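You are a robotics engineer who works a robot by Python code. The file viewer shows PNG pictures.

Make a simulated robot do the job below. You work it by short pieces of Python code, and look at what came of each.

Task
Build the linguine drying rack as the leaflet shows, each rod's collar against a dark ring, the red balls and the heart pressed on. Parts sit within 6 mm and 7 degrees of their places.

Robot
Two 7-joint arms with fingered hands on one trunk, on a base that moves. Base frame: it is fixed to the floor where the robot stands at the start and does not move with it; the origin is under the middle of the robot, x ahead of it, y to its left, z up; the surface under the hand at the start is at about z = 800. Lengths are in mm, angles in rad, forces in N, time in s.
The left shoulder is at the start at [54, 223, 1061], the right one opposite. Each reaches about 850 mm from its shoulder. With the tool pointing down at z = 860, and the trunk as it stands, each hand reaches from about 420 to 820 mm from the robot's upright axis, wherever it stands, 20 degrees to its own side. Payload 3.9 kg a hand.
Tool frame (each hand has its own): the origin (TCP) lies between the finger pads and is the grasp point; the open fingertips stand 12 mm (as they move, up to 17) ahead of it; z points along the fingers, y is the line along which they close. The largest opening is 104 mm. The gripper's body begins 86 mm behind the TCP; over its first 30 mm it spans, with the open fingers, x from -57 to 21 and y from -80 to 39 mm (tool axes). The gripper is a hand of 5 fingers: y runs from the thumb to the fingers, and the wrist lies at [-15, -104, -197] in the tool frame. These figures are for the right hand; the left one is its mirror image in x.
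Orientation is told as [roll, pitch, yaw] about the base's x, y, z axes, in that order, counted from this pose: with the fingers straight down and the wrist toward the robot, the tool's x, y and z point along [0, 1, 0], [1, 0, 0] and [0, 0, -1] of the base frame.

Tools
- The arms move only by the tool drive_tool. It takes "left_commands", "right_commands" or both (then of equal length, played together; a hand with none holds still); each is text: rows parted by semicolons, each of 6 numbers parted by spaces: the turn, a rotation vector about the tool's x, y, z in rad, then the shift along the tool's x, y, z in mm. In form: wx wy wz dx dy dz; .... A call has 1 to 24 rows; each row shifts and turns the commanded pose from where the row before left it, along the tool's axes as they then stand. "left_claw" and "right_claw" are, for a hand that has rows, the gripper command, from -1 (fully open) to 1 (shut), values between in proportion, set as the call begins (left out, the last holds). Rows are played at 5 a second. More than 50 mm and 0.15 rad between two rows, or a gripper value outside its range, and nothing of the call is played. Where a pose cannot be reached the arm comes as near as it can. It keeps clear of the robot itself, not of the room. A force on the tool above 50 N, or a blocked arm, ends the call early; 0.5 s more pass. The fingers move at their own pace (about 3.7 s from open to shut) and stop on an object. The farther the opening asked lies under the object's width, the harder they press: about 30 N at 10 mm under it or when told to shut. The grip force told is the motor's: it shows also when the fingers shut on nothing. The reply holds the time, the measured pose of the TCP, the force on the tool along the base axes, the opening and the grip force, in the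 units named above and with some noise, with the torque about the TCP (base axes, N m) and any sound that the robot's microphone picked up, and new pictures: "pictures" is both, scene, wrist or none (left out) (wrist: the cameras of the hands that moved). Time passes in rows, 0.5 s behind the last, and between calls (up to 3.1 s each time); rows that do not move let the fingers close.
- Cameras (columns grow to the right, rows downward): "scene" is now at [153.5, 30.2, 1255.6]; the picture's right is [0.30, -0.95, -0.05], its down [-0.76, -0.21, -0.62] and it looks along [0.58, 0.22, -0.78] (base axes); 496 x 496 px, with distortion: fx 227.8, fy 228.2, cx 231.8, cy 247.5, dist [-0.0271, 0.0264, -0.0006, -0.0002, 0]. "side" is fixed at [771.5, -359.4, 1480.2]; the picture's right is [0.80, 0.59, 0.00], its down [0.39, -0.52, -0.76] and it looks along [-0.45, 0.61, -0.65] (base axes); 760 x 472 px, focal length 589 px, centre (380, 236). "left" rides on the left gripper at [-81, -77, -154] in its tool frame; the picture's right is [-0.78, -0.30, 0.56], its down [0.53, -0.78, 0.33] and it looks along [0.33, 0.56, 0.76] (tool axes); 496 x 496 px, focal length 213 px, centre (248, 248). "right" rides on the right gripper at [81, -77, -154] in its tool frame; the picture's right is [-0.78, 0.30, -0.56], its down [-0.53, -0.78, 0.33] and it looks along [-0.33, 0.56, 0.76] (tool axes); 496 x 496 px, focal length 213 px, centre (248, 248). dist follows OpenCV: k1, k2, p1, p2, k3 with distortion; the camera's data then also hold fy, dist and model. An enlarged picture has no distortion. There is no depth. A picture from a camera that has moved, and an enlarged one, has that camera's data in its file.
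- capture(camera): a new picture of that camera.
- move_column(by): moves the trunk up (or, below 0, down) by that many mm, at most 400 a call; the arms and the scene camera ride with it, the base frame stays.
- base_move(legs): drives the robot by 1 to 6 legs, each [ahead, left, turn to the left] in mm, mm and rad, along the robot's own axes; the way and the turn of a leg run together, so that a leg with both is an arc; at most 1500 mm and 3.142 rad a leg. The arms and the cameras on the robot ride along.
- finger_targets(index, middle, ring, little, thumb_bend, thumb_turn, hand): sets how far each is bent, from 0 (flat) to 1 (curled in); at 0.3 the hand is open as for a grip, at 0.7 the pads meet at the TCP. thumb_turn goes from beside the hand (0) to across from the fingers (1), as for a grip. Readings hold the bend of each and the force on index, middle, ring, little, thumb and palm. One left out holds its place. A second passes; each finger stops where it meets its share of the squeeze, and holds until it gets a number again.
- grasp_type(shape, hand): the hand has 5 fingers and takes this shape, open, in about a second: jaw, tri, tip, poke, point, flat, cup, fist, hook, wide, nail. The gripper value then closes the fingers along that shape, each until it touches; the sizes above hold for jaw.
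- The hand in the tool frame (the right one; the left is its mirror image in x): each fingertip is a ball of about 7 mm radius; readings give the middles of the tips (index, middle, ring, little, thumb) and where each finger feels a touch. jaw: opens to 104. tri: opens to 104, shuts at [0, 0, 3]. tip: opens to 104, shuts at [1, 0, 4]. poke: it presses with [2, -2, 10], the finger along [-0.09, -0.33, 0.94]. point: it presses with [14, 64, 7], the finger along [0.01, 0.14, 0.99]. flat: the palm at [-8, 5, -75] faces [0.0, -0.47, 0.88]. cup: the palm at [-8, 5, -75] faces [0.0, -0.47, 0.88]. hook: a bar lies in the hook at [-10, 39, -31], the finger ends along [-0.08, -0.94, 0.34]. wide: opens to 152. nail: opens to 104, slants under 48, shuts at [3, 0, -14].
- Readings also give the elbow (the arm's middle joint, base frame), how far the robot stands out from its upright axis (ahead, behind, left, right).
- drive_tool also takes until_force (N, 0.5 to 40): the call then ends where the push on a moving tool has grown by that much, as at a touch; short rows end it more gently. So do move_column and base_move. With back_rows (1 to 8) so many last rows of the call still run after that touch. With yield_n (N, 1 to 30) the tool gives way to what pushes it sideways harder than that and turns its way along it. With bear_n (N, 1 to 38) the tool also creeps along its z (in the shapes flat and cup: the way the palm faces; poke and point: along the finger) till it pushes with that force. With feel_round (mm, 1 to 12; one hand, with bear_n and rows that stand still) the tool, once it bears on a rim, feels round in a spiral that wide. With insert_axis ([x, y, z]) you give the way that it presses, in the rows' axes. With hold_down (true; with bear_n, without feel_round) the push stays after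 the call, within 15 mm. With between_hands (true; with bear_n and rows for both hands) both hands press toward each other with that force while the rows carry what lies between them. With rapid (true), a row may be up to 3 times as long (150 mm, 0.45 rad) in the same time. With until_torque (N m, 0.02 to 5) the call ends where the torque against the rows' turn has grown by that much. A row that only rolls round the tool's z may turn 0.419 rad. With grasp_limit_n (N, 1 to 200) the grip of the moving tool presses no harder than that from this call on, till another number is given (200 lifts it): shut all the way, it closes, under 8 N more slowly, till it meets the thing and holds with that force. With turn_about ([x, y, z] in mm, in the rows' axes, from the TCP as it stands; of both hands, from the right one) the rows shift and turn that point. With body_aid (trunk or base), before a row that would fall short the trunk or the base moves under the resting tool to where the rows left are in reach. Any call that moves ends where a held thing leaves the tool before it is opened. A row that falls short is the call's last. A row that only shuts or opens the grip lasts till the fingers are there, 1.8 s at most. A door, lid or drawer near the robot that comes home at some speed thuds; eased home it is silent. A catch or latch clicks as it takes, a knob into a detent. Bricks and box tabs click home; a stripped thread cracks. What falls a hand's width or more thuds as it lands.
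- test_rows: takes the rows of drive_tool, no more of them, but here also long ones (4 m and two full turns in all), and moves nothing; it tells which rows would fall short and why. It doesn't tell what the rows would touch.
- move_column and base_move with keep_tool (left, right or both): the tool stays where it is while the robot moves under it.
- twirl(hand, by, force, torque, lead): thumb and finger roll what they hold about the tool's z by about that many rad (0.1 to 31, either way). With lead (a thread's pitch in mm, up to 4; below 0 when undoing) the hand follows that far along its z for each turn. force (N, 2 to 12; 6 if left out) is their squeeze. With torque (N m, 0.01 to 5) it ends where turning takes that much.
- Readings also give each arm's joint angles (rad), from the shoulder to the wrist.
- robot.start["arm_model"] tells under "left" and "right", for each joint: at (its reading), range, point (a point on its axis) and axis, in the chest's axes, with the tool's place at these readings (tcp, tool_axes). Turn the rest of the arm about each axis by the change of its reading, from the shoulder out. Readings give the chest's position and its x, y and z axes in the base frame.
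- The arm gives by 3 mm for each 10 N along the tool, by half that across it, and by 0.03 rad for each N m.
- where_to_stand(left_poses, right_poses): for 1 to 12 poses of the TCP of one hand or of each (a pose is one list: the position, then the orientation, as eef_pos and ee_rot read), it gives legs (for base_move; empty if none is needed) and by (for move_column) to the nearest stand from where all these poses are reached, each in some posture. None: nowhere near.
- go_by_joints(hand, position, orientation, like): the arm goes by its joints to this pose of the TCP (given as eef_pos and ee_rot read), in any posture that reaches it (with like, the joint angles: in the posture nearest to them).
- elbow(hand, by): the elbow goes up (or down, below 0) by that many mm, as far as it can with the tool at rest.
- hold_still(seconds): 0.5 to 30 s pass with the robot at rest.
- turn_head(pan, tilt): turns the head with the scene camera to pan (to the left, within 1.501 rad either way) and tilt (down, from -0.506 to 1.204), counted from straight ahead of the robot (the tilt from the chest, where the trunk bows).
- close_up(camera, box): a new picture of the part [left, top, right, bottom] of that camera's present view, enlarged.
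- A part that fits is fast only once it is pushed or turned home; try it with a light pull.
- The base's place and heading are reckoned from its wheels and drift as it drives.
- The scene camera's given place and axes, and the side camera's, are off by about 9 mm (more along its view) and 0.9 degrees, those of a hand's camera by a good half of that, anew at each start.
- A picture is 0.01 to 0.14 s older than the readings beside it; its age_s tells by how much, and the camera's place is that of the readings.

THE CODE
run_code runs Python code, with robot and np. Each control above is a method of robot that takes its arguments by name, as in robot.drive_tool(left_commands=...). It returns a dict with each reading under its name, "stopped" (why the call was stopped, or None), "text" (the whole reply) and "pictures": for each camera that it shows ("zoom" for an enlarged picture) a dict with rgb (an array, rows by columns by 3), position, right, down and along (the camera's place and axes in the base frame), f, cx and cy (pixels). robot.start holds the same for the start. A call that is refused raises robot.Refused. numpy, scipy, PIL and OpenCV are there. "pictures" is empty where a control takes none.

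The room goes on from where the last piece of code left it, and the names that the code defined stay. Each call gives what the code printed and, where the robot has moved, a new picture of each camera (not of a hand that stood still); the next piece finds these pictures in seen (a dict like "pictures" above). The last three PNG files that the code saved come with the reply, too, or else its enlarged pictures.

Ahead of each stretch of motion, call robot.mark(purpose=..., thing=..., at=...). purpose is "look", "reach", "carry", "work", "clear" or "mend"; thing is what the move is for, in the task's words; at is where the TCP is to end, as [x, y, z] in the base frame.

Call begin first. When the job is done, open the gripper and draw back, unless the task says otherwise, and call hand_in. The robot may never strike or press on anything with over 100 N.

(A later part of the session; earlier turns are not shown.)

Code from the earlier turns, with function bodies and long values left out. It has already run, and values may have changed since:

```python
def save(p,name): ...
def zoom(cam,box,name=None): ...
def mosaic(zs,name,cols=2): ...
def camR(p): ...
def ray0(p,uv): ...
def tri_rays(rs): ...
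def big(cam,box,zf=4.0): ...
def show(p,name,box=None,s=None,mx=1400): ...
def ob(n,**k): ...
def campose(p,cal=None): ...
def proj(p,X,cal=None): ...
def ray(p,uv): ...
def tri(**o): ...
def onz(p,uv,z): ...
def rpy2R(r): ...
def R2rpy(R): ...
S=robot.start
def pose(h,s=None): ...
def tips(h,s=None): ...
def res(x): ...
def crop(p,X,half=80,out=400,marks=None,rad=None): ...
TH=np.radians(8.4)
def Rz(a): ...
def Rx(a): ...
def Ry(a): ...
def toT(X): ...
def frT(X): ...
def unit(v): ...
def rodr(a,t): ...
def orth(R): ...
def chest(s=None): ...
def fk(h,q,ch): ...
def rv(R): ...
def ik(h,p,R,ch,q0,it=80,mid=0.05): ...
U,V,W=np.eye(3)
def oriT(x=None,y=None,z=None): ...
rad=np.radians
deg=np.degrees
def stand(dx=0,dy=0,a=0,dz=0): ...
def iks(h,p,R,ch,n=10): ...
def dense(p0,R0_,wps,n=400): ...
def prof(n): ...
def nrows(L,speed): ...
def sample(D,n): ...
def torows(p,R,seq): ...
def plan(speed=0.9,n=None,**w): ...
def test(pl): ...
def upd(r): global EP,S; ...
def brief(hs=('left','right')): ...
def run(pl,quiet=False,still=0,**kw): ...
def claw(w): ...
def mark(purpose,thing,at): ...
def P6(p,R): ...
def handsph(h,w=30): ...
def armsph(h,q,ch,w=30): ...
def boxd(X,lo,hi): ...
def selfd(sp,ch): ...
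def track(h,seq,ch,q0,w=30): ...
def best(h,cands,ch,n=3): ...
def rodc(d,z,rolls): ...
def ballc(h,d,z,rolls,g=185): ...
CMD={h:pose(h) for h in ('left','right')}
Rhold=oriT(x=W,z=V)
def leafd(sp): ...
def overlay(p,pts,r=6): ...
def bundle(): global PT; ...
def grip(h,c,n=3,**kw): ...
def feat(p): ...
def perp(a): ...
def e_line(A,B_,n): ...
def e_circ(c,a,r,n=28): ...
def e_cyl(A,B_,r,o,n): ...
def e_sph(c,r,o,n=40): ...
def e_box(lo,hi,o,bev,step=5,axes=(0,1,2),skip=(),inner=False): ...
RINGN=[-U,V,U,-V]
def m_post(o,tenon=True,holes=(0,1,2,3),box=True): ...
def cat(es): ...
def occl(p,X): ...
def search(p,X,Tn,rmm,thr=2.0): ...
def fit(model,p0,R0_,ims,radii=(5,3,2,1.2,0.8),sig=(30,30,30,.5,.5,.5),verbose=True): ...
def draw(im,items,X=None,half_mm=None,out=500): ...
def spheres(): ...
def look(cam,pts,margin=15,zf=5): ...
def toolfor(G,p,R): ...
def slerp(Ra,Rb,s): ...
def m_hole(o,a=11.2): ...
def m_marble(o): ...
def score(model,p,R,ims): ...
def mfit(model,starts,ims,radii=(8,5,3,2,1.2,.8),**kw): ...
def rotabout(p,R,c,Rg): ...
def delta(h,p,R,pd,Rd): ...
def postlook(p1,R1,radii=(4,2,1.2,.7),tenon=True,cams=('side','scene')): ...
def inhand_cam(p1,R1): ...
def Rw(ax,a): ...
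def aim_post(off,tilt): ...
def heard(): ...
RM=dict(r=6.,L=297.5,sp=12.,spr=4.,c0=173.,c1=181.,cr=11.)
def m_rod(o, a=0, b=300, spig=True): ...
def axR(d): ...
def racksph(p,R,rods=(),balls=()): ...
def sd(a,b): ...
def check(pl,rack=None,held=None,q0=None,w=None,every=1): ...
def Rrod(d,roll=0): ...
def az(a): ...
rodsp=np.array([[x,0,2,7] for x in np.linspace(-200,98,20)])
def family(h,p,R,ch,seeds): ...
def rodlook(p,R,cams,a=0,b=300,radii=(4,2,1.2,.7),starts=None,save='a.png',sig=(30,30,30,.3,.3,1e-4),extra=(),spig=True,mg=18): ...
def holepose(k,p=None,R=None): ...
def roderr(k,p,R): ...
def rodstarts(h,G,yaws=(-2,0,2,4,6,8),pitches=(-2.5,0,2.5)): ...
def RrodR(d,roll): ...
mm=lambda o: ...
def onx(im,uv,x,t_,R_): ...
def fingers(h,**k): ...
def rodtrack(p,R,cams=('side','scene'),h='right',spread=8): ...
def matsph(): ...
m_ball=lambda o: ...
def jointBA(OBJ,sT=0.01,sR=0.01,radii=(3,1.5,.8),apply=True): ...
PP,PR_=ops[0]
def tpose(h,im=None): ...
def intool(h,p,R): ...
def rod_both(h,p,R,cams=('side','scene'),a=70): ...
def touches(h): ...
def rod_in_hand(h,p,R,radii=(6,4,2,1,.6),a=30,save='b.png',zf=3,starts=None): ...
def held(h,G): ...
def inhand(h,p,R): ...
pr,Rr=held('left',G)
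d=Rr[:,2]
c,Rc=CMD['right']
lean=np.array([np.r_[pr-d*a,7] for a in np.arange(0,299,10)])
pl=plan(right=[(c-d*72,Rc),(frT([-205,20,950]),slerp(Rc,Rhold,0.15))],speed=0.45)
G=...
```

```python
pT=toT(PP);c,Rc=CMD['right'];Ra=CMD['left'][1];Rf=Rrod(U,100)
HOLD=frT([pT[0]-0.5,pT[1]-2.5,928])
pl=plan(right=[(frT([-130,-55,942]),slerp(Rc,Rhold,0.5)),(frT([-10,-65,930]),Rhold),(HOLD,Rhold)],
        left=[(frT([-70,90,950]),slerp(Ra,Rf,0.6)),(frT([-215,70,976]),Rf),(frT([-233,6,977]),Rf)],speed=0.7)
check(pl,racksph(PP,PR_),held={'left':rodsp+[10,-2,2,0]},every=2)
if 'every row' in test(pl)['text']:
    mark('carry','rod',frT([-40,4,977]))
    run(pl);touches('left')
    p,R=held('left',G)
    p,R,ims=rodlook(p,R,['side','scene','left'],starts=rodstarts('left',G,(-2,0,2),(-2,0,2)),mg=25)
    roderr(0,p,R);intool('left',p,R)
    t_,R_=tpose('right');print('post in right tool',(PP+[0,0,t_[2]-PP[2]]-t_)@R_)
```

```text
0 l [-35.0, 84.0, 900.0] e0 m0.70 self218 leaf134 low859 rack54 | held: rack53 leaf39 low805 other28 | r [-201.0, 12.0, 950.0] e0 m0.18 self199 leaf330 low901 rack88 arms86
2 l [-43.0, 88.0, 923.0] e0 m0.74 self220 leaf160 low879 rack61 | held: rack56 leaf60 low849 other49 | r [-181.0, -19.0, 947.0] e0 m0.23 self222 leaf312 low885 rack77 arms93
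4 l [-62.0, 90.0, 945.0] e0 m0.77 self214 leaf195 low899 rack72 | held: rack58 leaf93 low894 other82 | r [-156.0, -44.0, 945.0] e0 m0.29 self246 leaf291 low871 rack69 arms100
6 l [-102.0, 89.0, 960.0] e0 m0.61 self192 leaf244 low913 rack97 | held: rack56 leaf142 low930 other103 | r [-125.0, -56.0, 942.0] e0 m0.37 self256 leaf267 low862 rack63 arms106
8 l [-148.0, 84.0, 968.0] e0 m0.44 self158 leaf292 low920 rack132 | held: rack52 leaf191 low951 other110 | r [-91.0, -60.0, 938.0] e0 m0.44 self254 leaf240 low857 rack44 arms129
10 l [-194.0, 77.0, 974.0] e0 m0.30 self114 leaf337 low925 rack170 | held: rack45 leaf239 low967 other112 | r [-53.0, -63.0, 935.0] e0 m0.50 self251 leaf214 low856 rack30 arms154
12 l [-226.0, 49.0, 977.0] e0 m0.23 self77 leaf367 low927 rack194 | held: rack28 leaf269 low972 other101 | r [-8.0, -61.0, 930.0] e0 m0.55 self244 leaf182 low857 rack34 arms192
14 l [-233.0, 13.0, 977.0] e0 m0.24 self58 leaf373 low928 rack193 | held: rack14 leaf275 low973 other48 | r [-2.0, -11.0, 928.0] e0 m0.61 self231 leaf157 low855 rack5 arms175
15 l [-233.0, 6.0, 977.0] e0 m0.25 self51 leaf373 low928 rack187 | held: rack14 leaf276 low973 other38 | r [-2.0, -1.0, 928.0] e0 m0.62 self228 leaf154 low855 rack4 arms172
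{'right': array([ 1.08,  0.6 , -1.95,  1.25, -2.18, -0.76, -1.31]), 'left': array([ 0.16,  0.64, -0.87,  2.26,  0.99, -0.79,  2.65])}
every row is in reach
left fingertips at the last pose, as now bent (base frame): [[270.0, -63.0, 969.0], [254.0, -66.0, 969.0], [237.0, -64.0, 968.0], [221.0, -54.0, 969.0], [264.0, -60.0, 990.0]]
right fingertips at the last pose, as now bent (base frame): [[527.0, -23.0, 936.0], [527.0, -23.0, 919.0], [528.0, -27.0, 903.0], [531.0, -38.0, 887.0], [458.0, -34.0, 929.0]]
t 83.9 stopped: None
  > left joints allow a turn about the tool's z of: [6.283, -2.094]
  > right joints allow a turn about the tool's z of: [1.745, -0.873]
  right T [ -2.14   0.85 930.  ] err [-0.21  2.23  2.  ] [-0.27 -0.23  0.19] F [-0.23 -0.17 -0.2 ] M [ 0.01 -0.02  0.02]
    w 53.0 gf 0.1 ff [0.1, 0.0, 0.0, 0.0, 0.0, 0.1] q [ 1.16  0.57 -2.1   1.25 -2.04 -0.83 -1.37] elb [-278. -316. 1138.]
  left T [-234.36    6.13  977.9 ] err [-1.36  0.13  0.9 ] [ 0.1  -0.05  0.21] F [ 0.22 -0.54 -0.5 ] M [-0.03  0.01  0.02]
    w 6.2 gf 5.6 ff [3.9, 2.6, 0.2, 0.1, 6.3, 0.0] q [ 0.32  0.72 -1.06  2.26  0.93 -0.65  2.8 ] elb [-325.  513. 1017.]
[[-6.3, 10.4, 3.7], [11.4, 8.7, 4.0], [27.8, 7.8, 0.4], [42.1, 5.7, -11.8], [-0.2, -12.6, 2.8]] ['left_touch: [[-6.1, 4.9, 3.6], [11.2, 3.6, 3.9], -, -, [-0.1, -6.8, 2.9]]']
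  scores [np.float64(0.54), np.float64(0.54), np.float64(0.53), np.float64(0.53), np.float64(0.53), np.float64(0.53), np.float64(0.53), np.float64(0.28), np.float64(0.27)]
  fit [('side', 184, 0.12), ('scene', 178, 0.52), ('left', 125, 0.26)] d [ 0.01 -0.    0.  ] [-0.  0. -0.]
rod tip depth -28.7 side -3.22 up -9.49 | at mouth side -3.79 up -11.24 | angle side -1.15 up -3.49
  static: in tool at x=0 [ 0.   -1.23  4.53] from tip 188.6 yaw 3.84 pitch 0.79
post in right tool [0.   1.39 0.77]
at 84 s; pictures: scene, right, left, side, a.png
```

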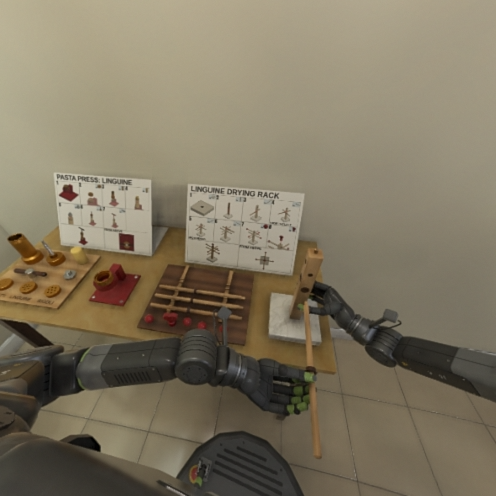

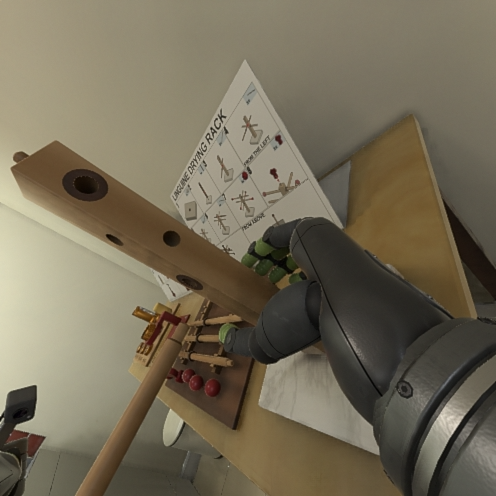

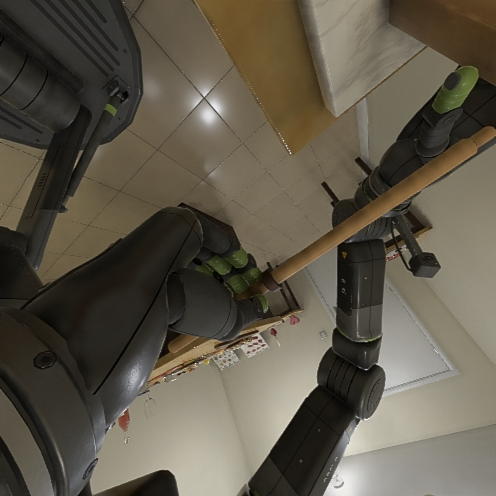

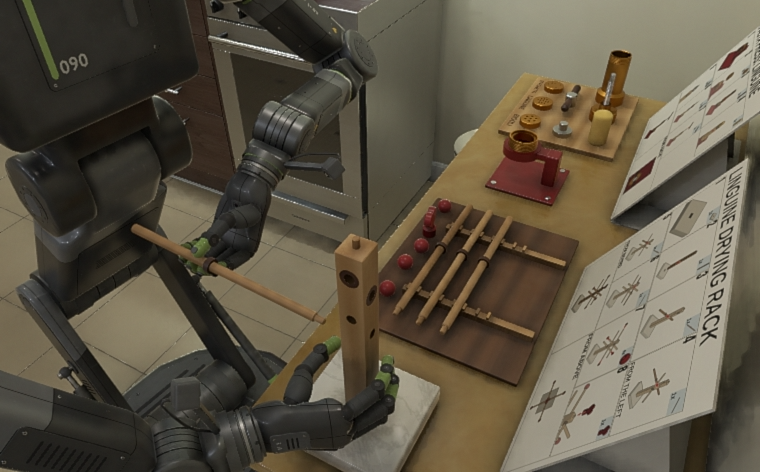

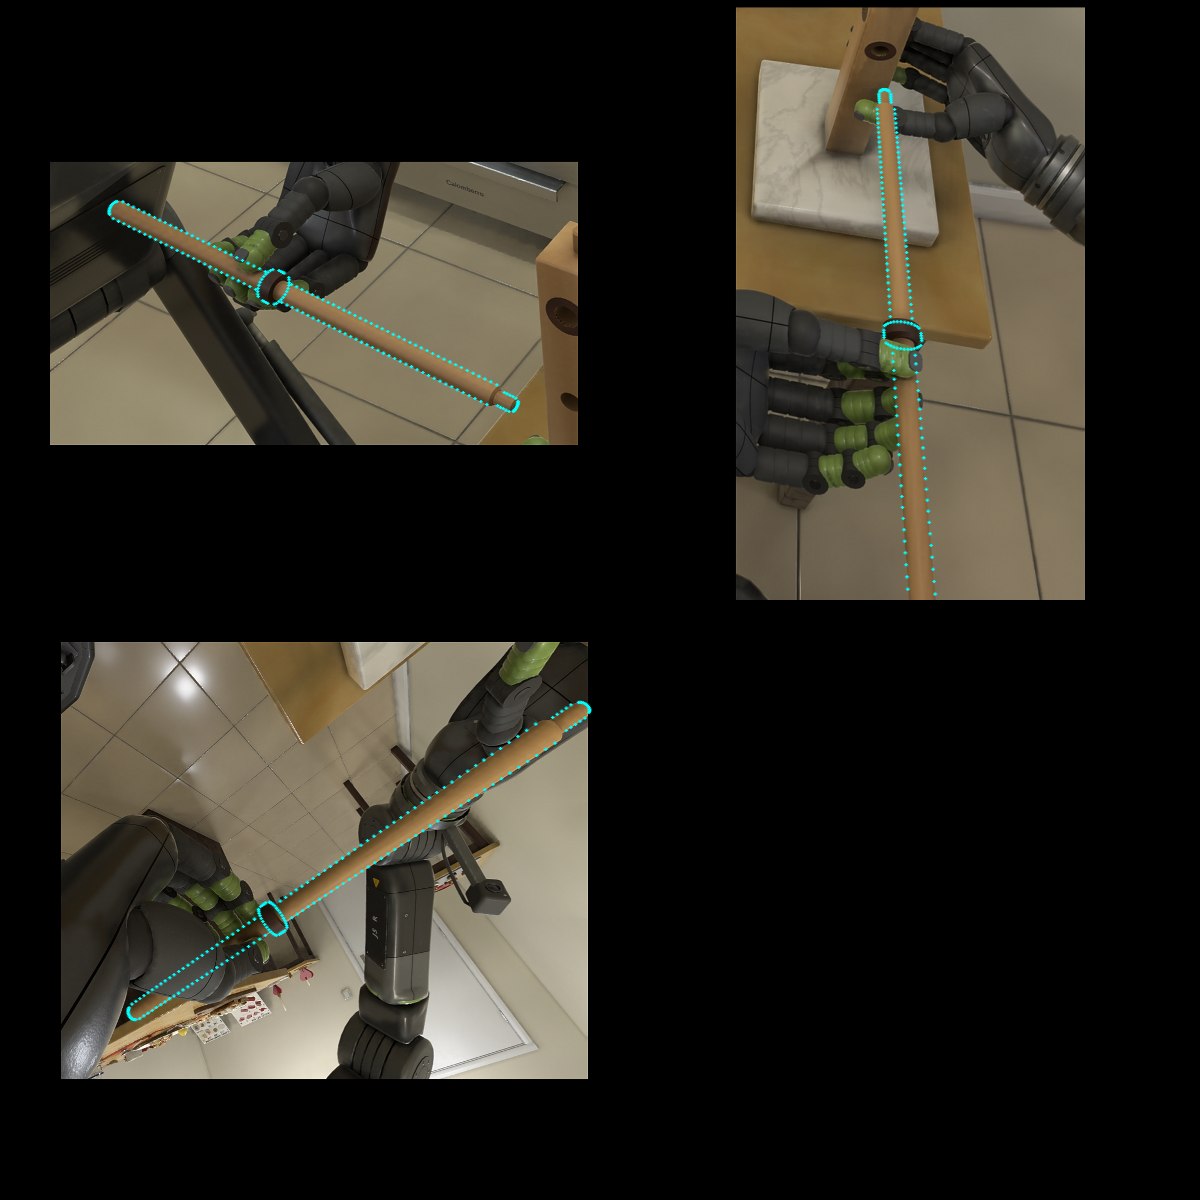

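```python
mpost=lambda o:m_post(o,False)
def align(im,model,p,R,radii=(2.5,1.2,.7)):
    pa,_=fit(model,p,R,[im],radii,sig=(1,1,1,1e-5,1e-5,1e-5),verbose=False)
    im['position']=np.array(im['position'])-(pa-p);return (pa-p)@Rz(TH)
DONE=[]
def rodinpost(k,p=None,R=None):
    m,d=holepose(k,p,R);return m+d*167,axR(d)
def m_rack(o):
    out=m_post(o,False,holes=[k for k in range(4) if k not in DONE])
    for k in DONE:
        n=RINGN[k];c=(150+30*k)*W
        out+=e_cyl(c+n*35,c+n*143,5.9,o,14)+e_cyl(c-n*30,c-n*135,5.9,o,14)
    return out
def measure_rod(k,p,R,cams=('side','scene','right'),starts=None,radii=(5,3,2,1,.6),refit=True,h='left'):
    global PP,PR_
    m,d=holepose(k);dep=(p-m)@d
    a=max(0,dep+6) if dep>-1 else 0
    pts=np.array([p-R[:,2]*min(a,140),p-R[:,2]*175,PP+[0,0,110],PP+[0,0,272]])
    ims=[look(c,pts,22,{'side':3.5,'scene':5}.get(c,2.2)) for c in cams]
    if refit:
        PP,PR_=fit(m_rack,PP,PR_,ims,(2.5,1.2,.7),sig=(3,3,.2,.002,.002,.02),verbose=False)
        print('  post',toT(PP),deg(rv(Rz(TH).T@PR_)))
    print('  cam shifts',[align(im,m_rack,PP,PR_).round(1).tolist() for im in ims])
    ps=np.array([np.r_[PP+PR_@[0,0,z],22] for z in np.arange(10,271,12)])
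    for im in ims: im['occ']=np.vstack([im['occ'],ps])
    mm=lambda o:m_rod(o,a,176)
    sig=(30,30,30,.3,.3,1e-4)
    p,R=mfit(mm,starts,ims,sig=sig) if starts else fit(mm,p,R,ims,radii,sig=sig)
    roderr(k,p,R);intool(h,p,R)
    mosaic([draw(im,[(mm,p,R),(m_rack,PP,PR_)],m-d*60,130,420) for im in ims]+[draw(im,[(mm,p,R)],m,25,420) for im in ims],'a.png',len(ims))
    return p,R
def minrot(a,b):
    ax=np.cross(a,b);s=np.linalg.norm(ax)
    return np.eye(3) if s<1e-9 else rodr(ax/s,np.arctan2(s,a@b))
def aim_rod(k,p,R,depth,h='left',off=0):
    m,d=holepose(k);Rd=minrot(R[:,2],d)@R;return delta(h,p,R,m+d*depth+off,Rd)
p,R=measure_rod(0,p,R)
G=inhand('left',p,R)
pl=plan(left=[aim_rod(0,p,R,-3)],n=5);pl['right']=[CMD['right']]*5
run(pl,right_claw=1.0)
p,R=measure_rod(0,*held('left',G))
```

```text
post [ -2.01   1.7  826.57] [ 0.02  0.03 -0.36]
  cam shifts [[0.3, -0.3, 0.3], [0.8, -0.3, 0.8], [-0.3, 0.1, -0.5]]
  fit [('side', 122, 0.08), ('scene', 114, 0.13), ('right', 60, 0.08)] d [-1.51  1.15 -0.63] [-0.14 -0.21  0.  ]
rod tip depth -28.9 side -2.71 up -10.52 | at mouth side -3.14 up -12.36 | angle side -0.84 up -3.65
  static: in tool at x=0 [ 0.   -0.44  3.79] from tip 187.9 yaw 4.00 pitch 0.60
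t 86.3 stopped: None
  > left joints allow a turn about the tool's z of: [6.283, -2.094]
  > right joints allow a turn about the tool's z of: [1.745, -0.873]
  left T [-209.43    6.49  975.4 ] err [-1.99  0.69 -0.22] [-0.02 -0.17 -0.07] F [0.75 0.29 0.1 ] M [-0.01  0.03  0.03]
    w 4.9 gf 5.6 ff [3.3, 3.1, 0.1, 0.0, 6.2, 0.0] q [ 0.3   0.7  -0.99  2.22  0.96 -0.67  2.7 ] elb [-329.  503. 1014.]
  right T [ -0.65  -1.39 929.4 ] err [ 1.28 -0.02  1.4 ] [-0.16 -0.4   0.14] F [4.81 0.4  0.4 ] M [-0.03 -0.07  0.01]
    w 26.2 gf 12.1 ff [7.9, 3.4, 2.2, 1.2, 11.2, 0.1] q [ 1.16  0.57 -2.1   1.25 -2.04 -0.83 -1.37] elb [-278. -316. 1138.]
  post [ -1.7   1.5 826.9] [ 0.06  0.04 -0.28]
  cam shifts [[0.1, -0.2, 0.3], [0.4, -0.0, 0.3], [-1.0, 1.2, -1.8]]
  fit [('side', 104, 0.06), ('scene', 120, 0.1), ('right', 66, 0.14)] d [-0.66 -1.13  1.2 ] [ 0.33 -0.19 -0.  ]
rod tip depth -1.2 side 0.74 up 1.38 | at mouth side 0.75 up 1.38 | angle side 0.15 up 0.28
  static: in tool at x=0 [ 0.   -0.49  3.74] from tip 189.2 yaw 3.70 pitch 0.37
at 86 s; pictures: scene, right, left, side, a.png
```

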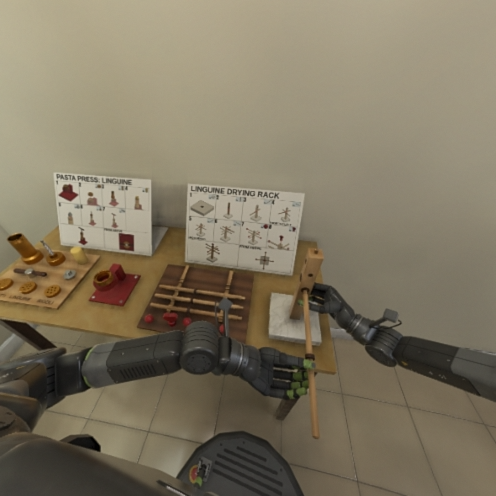

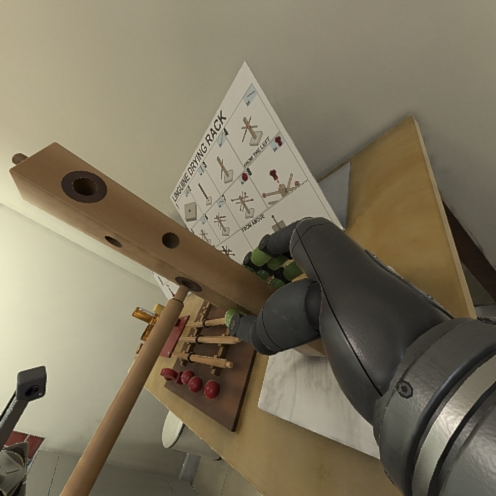

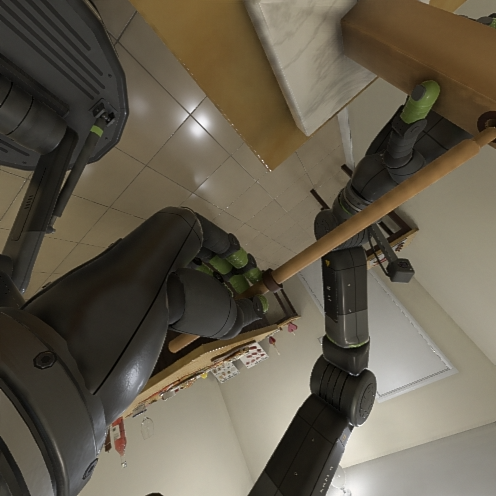

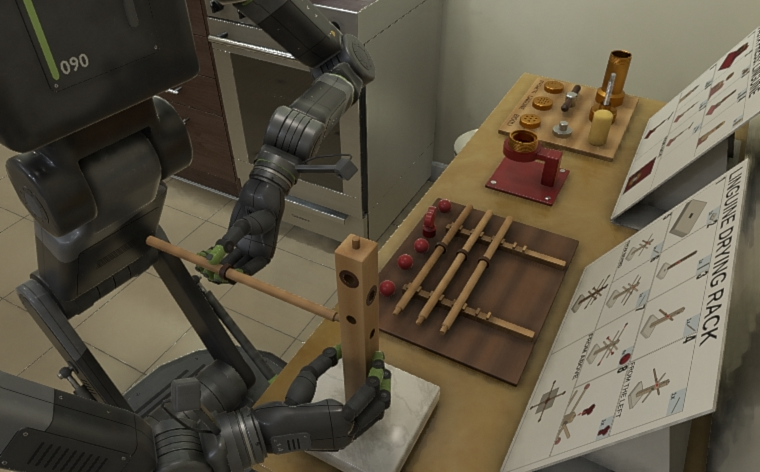

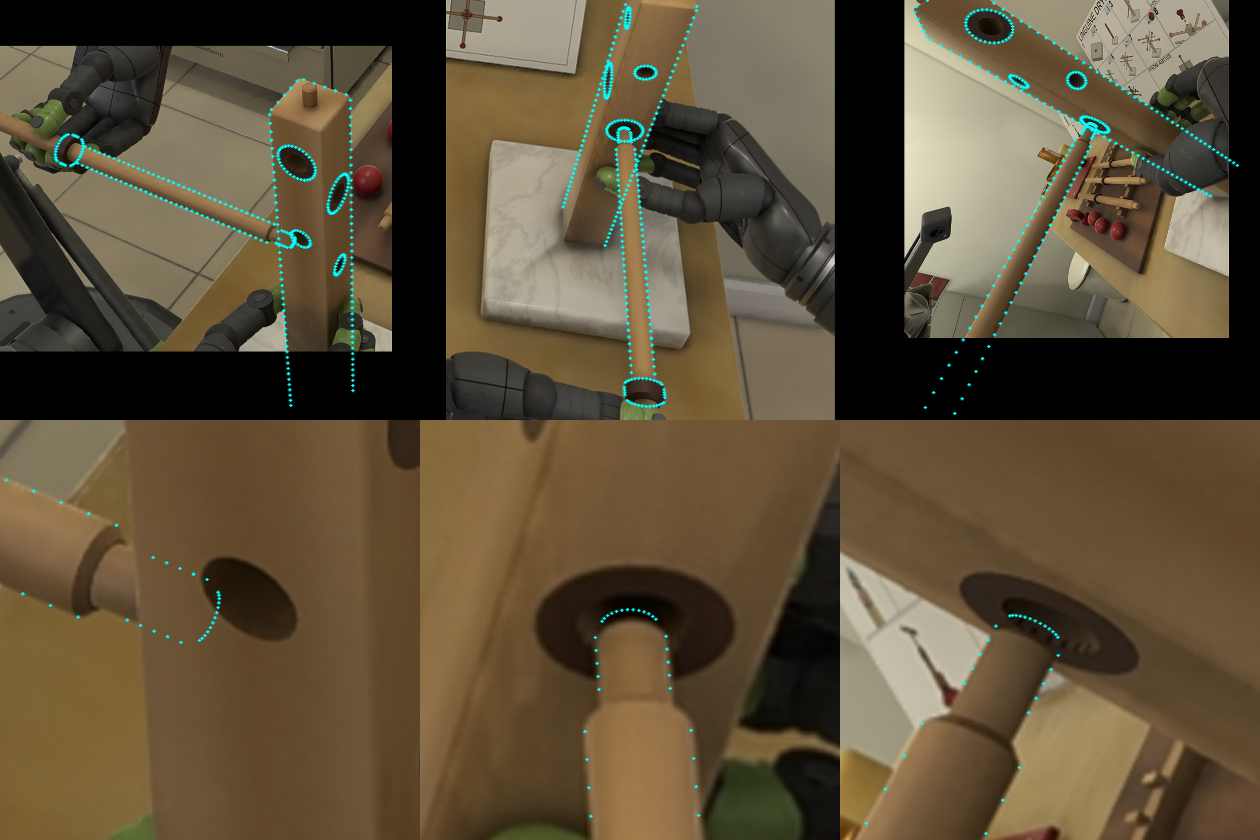

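```python
RM.update(c0=166.,c1=172.)
def rodinpost(k,p=None,R=None):
    m,d=holepose(k,p,R);return m+d*166,axR(d)
p=p-R[:,2]*1.2;G=inhand('left',p,R)
run({'left':[aim_rod(0,p,R,x) for x in (-1,2,6,9,11,13,16,20,25,30,35)]},until_force=3);touches('left')
p,R=measure_rod(0,*held('left',G))
```

```text
t 89.0 stopped: None
  > left joints allow a turn about the tool's z of: [6.283, -2.094]
  left T [-170.09    6.65  975.2 ] err [-0.04  1.26  0.04] [-0.02 -0.45  0.08] F [ 0.01  0.1  -0.3 ] M [ 0.02  0.04 -0.03]
    w 4.8 gf 5.4 ff [3.7, 3.2, 0.1, 0.0, 6.8, 0.1] q [ 0.39  0.69 -0.99  2.12  1.12 -0.66  2.6 ] elb [-303.  498. 1020.]
[[-6.3, 10.4, 3.7], [9.5, 8.2, 3.6], [27.8, 7.8, 0.4], [42.1, 5.7, -11.8], [0.1, -12.5, 3.0]] ['left_touch: [[-6.8, 5.8, 3.8], [9.3, 4.0, 3.8], -, -, [0.0, -6.5, 2.9]]']
  post [ -1.46   1.38 827.12] [ 0.06  0.02 -0.28]
  cam shifts [[0.0, -0.3, 0.3], [0.2, 0.0, 0.1], [0.9, 0.3, -1.3]]
  fit [('side', 84, 0.1), ('scene', 91, 0.09), ('right', 57, 0.12)] d [0.57 1.98 0.42] [-0.43  0.08  0.  ]
rod tip depth 35.3 side 0.39 up -0.53 | at mouth side 0.42 up -0.40 | angle side -0.04 up -0.21
  static: in tool at x=0 [0.   0.03 4.1 ] from tip 188.3 yaw 4.12 pitch 0.51
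at 89 s; pictures: scene, left, side, a.png
```

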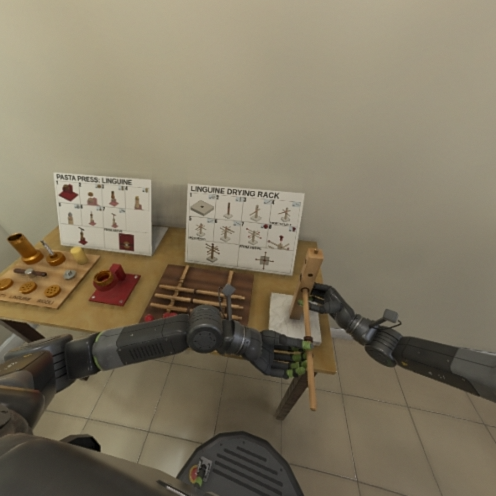

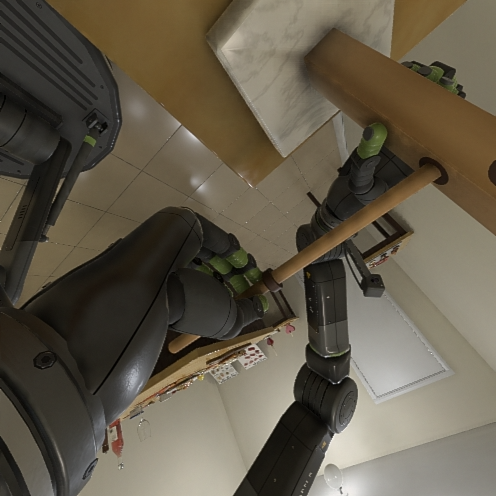

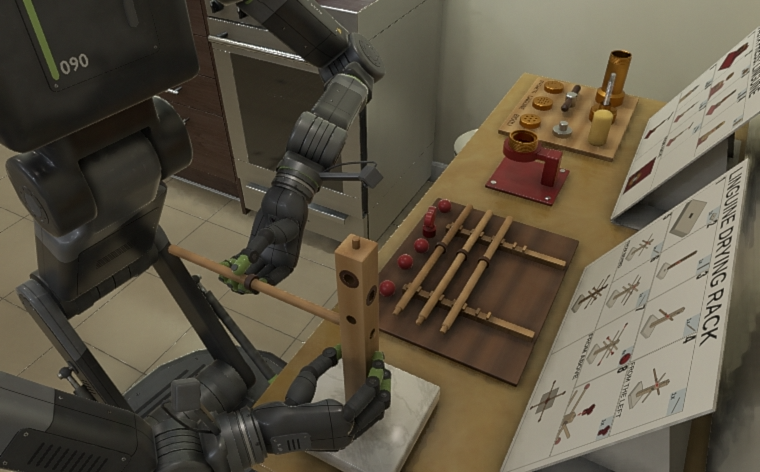

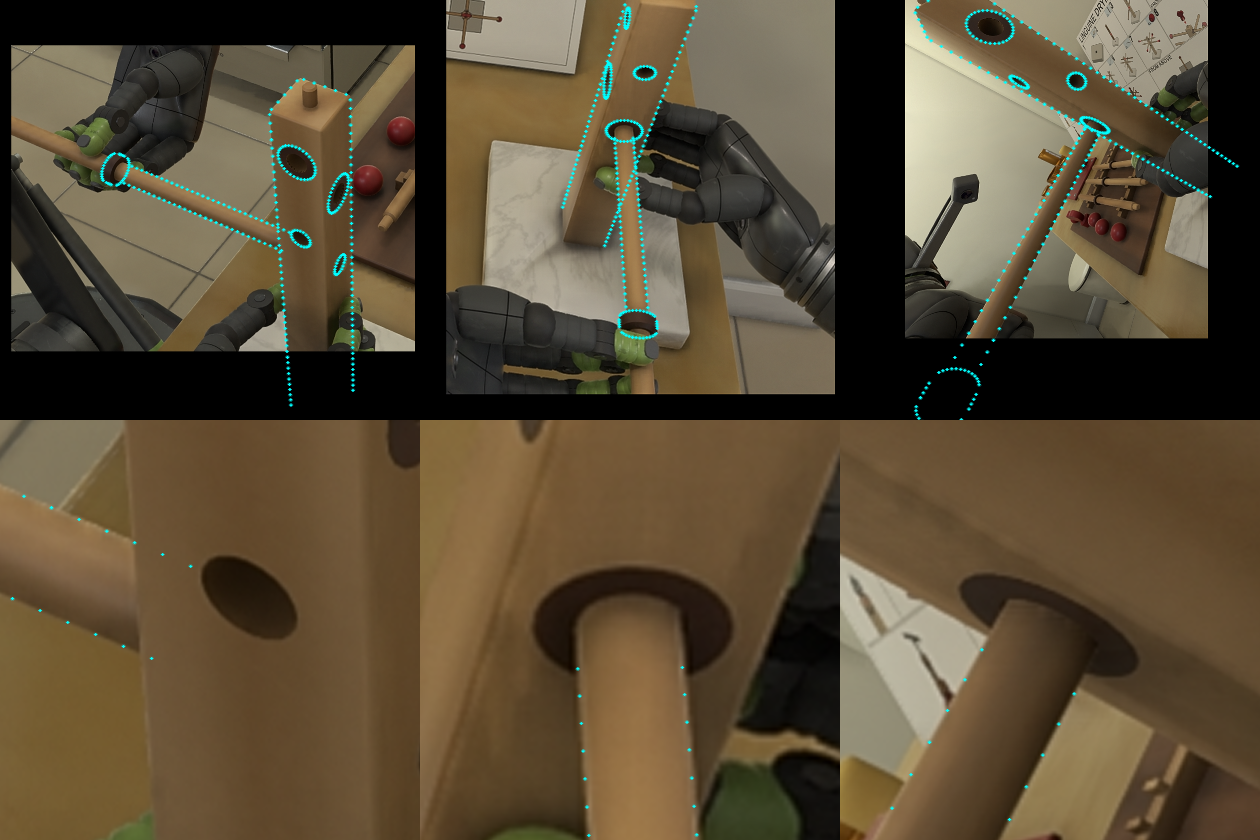

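```python
c,Rc=CMD['left'];m,d=holepose(0);dep=(p-m)@d
run({'left':[(c+d*(x-dep),Rc) for x in np.linspace(dep,163,17)[1:]]},until_force=4);touches('left')
if not S['stopped']:
    mark('work','rod',c+d*(166-dep))
    run({'left':[(c+d*(x-dep),Rc) for x in (164.5,166,167.5,169,170,170,170)]},grasp_limit_n=10);touches('left');brief(['right'])
mosaic([draw(look(cam,[m],25,5),[],m,35,450) for cam in ('scene','right','left')],'a.png',3)
```

```text
t 94.5 stopped: None
  > left joints allow a turn about the tool's z of: [6.283, -2.094]
  left T [-43.5    4.13 974.5 ] err [-1.12 -0.63 -0.6 ] [0.03 0.09 0.09] F [-0.12 -0.79  1.2 ] M [-0.01 -0.01 -0.04]
    w 4.4 gf 6.2 ff [2.7, 3.0, 0.3, 0.0, 6.8, 0.1] q [ 0.62  0.58 -0.94  1.7   1.56 -0.76  2.23] elb [-246.  463. 1035.]
[[-6.3, 10.4, 3.7], [12.3, 9.7, 4.2], [28.7, 9.4, 0.1], [42.1, 5.7, -11.8], [0.1, -12.5, 3.0]] ['left_touch: [[-6.5, 5.5, 3.9], [11.1, 3.9, 3.2], [28.0, 3.5, 2.3], -, [0.3, -7.7, 3.9]]']
t 96.0 stopped: None
  > left joints allow a turn about the tool's z of: [3.491, -2.094]
  left T [-36.5    5.01 975.8 ] err [-1.11  0.29  0.7 ] [ 0.17  0.2  -0.03] F [-5.67 -0.78  1.2 ] M [-0.02 -0.03 -0.02]
    w 5.2 gf 10.1 ff [5.6, 3.3, 0.5, 0.1, 10.2, 0.0] q [ 0.63  0.57 -0.93  1.68  1.58 -0.77  2.2 ] elb [-245.  456. 1038.]
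[[-6.3, 9.0, 3.9], [12.3, 9.7, 4.2], [26.7, 9.0, 0.3], [42.1, 5.7, -11.8], [1.2, -12.7, 3.1]] ['left_touch: [[-7.1, 5.2, 4.0], [11.4, 4.3, 3.4], [26.8, 1.6, 2.2], -, [1.2, -7.8, 2.4]]']
t 96.0 stopped: None
  > left joints allow a turn about the tool's z of: [3.491, -2.094]
  right T [ -0.66  -1.49 929.1 ] err [ 1.27 -0.12  1.1 ] [-0.04 -0.63  0.14] F [ 4.73 -0.8   0.6 ] M [ 0.   -0.12 -0.02]
    w 25.7 gf 12.2 ff [7.9, 3.3, 2.5, 2.5, 11.3, 0.1] q [ 1.16  0.57 -2.09  1.25 -2.04 -0.83 -1.37] elb [-278. -315. 1134.]
at 96 s; pictures: scene, left, side, a.png
```

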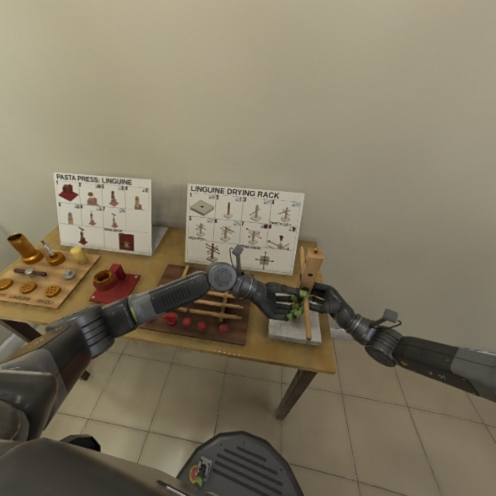

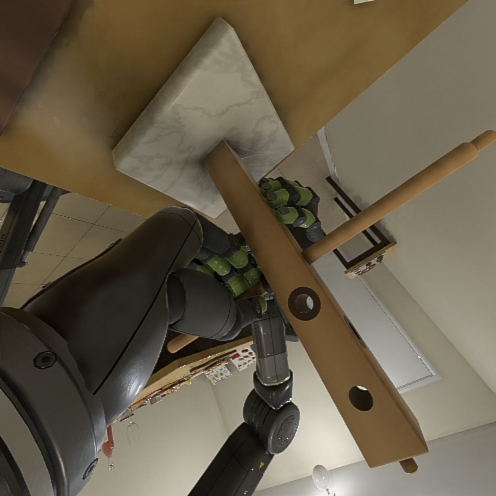

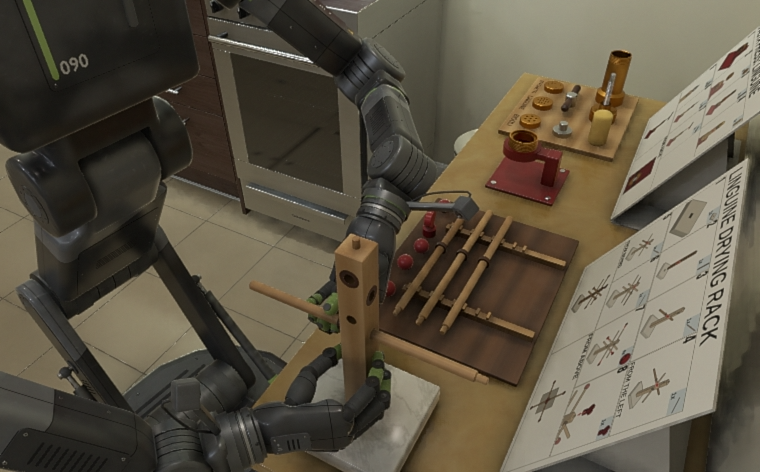

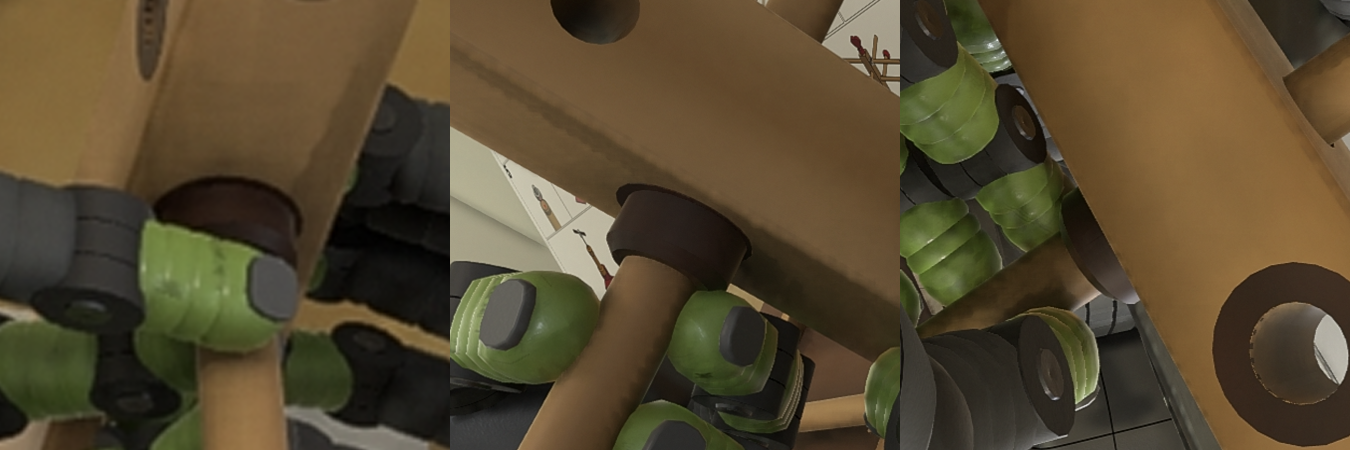

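```python
def rod_depth(k,cams=('side','scene'),save='b.png',guess=0):
    global PP,PR_
    p,R=rodinpost(k);p=p+R[:,2]*guess
    ims=[look(c,np.array([p,p-R[:,2]*298,PP+[0,0,110],PP+[0,0,272]]),18,{'side':3.5,'scene':5}.get(c,2.2)) for c in cams]
    PP,PR_=fit(m_rack,PP,PR_,ims,(2.5,1.2,.7),sig=(3,3,.2,.004,.004,.02),verbose=False);print('  post',toT(PP),deg(rv(Rz(TH).T@PR_)))
    for im in ims: align(im,m_rack,PP,PR_)
    ps=np.array([np.r_[PP+PR_@[0,0,z],22] for z in np.arange(10,271,12)])
    for im in ims: im['occ']=np.vstack([im['occ'],ps])
    p,R=rodinpost(k);p,R=fit(m_rod,p+R[:,2]*guess,R,ims,(3,2,1,.6),sig=(1,1,30,.03,.03,1e-4));roderr(k,p,R)
    if save: mosaic([draw(im,[(m_rod,p,R)],p-R[:,2]*a,22,350) for im in ims for a in (8,166,290)],save,3)
    return p,R
rod_depth(0)
c,Rc=CMD['left']
run({'left':[(c+d*x,Rc) for x in (1.3,2.6,4,4,4)]},grasp_limit_n=14);touches('left');brief(['right'])
p,R=rod_depth(0)
```

```text
post [ -1.73   1.41 827.19] [ 0.06  0.11 -0.48]
  fit [('side', 147, 0.1), ('scene', 129, 0.14)] d [-1.01 -0.65 -0.47] [ 0.36 -0.5   0.  ]
rod tip depth 165.5 side 1.01 up 0.65 | at mouth side -0.44 up -0.39 | angle side 0.50 up 0.36
t 97.3 stopped: None
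  > left joints allow a turn about the tool's z of: [3.491, -2.094]
  left T [-36.1    4.25 974.5 ] err [-4.72 -0.45 -0.6 ] [ 0.05  0.22 -0.26] F [-9.55  1.71  0.9 ] M [ 0.    0.01 -0.03]
    w 3.8 gf 13.9 ff [9.3, 4.3, 0.8, 0.0, 14.1, 0.0] q [ 0.64  0.56 -0.93  1.67  1.59 -0.78  2.2 ] elb [-241.  454. 1036.]
[[-7.1, 9.4, 3.8], [11.5, 8.1, 3.3], [26.7, 9.0, 0.3], [42.1, 5.7, -11.8], [1.2, -12.7, 3.1]] ['left_touch: [[-7.8, 5.3, 4.4], [11.9, 2.3, 5.0], [26.7, 2.4, 2.0], -, [1.3, -7.7, 3.1]]']
t 97.3 stopped: None
  > left joints allow a turn about the tool's z of: [3.491, -2.094]
  right T [ -0.66  -1.49 929.1 ] err [ 1.27 -0.12  1.1 ] [-0.27 -0.63 -0.04] F [5.7  0.27 0.4 ] M [ 0.02 -0.1  -0.01]
    w 25.7 gf 11.9 ff [8.1, 3.5, 2.6, 2.5, 11.0, 0.0] q [ 1.16  0.57 -2.09  1.25 -2.04 -0.83 -1.37] elb [-277. -316. 1134.]
  post [ -1.73   1.38 827.19] [ 0.07  0.14 -0.43]
  fit [('side', 146, 0.1), ('scene', 129, 0.14)] d [-0.98 -0.09 -0.46] [ 0.17 -0.49 -0.  ]
rod tip depth 165.5 side 0.98 up 0.09 | at mouth side -0.44 up -0.39 | angle side 0.49 up 0.17
at 97 s; pictures: scene, side, b.png
```

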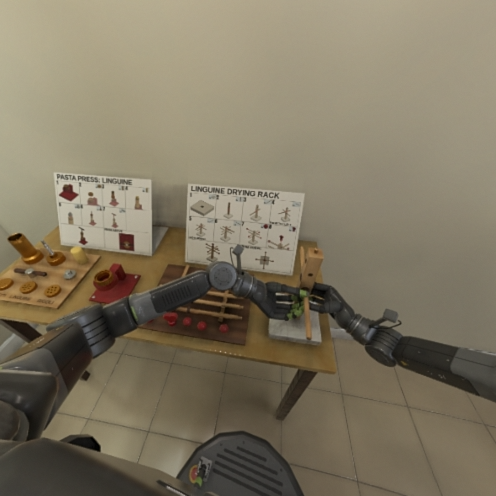

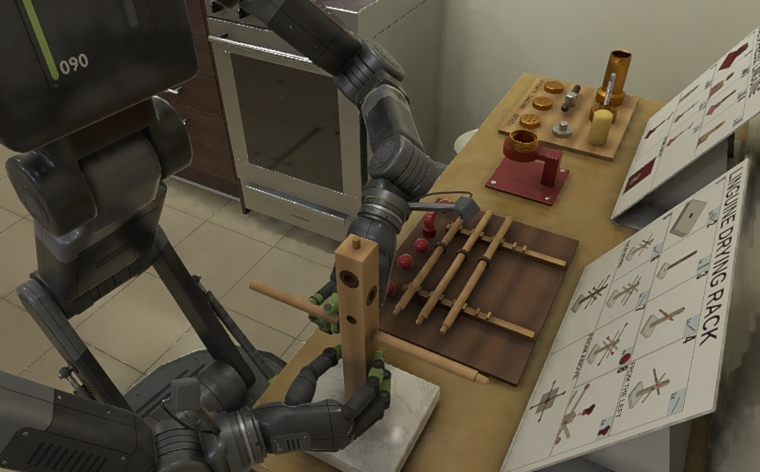

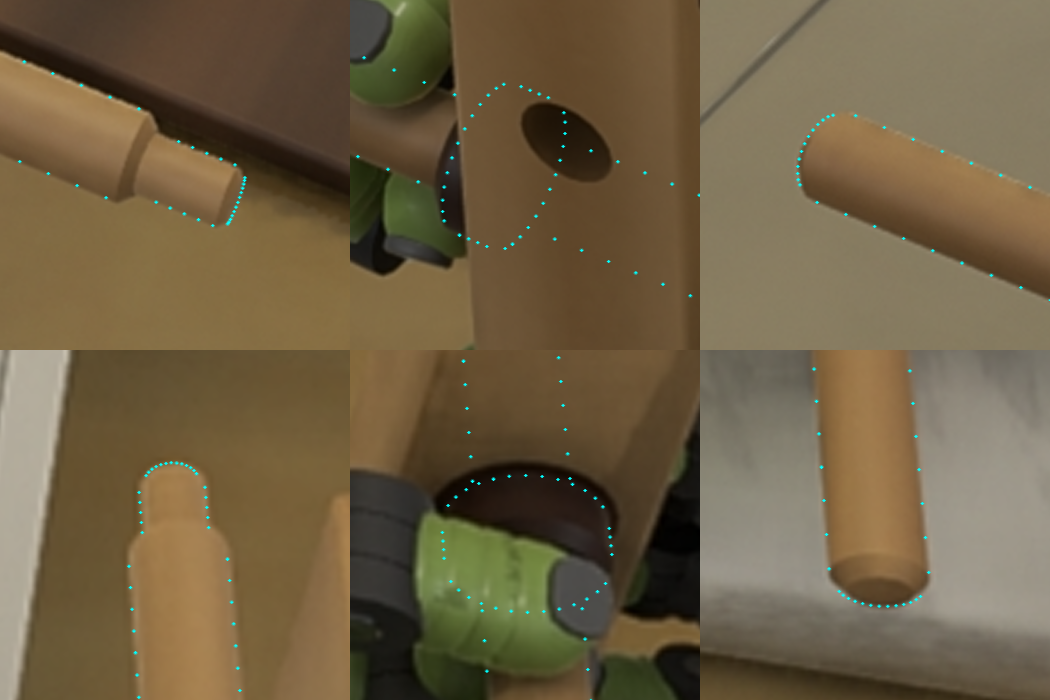

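```python
m,d=holepose(0)
im=look('right',[m,m+[0,0,30]],22,8);im['occ']=None;print(align(im,m_rack,PP,PR_))
q=crop(im,m,22*im['f']/170,800)
g=np.clip((q['rgb']/255.)**0.6*330,0,255).astype('uint8');q2=dict(q,rgb=g.copy())
cm=p+R[:,2]*((m-p)@d)
a=draw(q2,[(lambda o:[e_circ(np.zeros(3),d,10,60)],cm,np.eye(3))])
mosaic([g,a],'a.png')
```

```text
[-0.29  0.71 -0.62]
at 97 s; pictures: a.png
```

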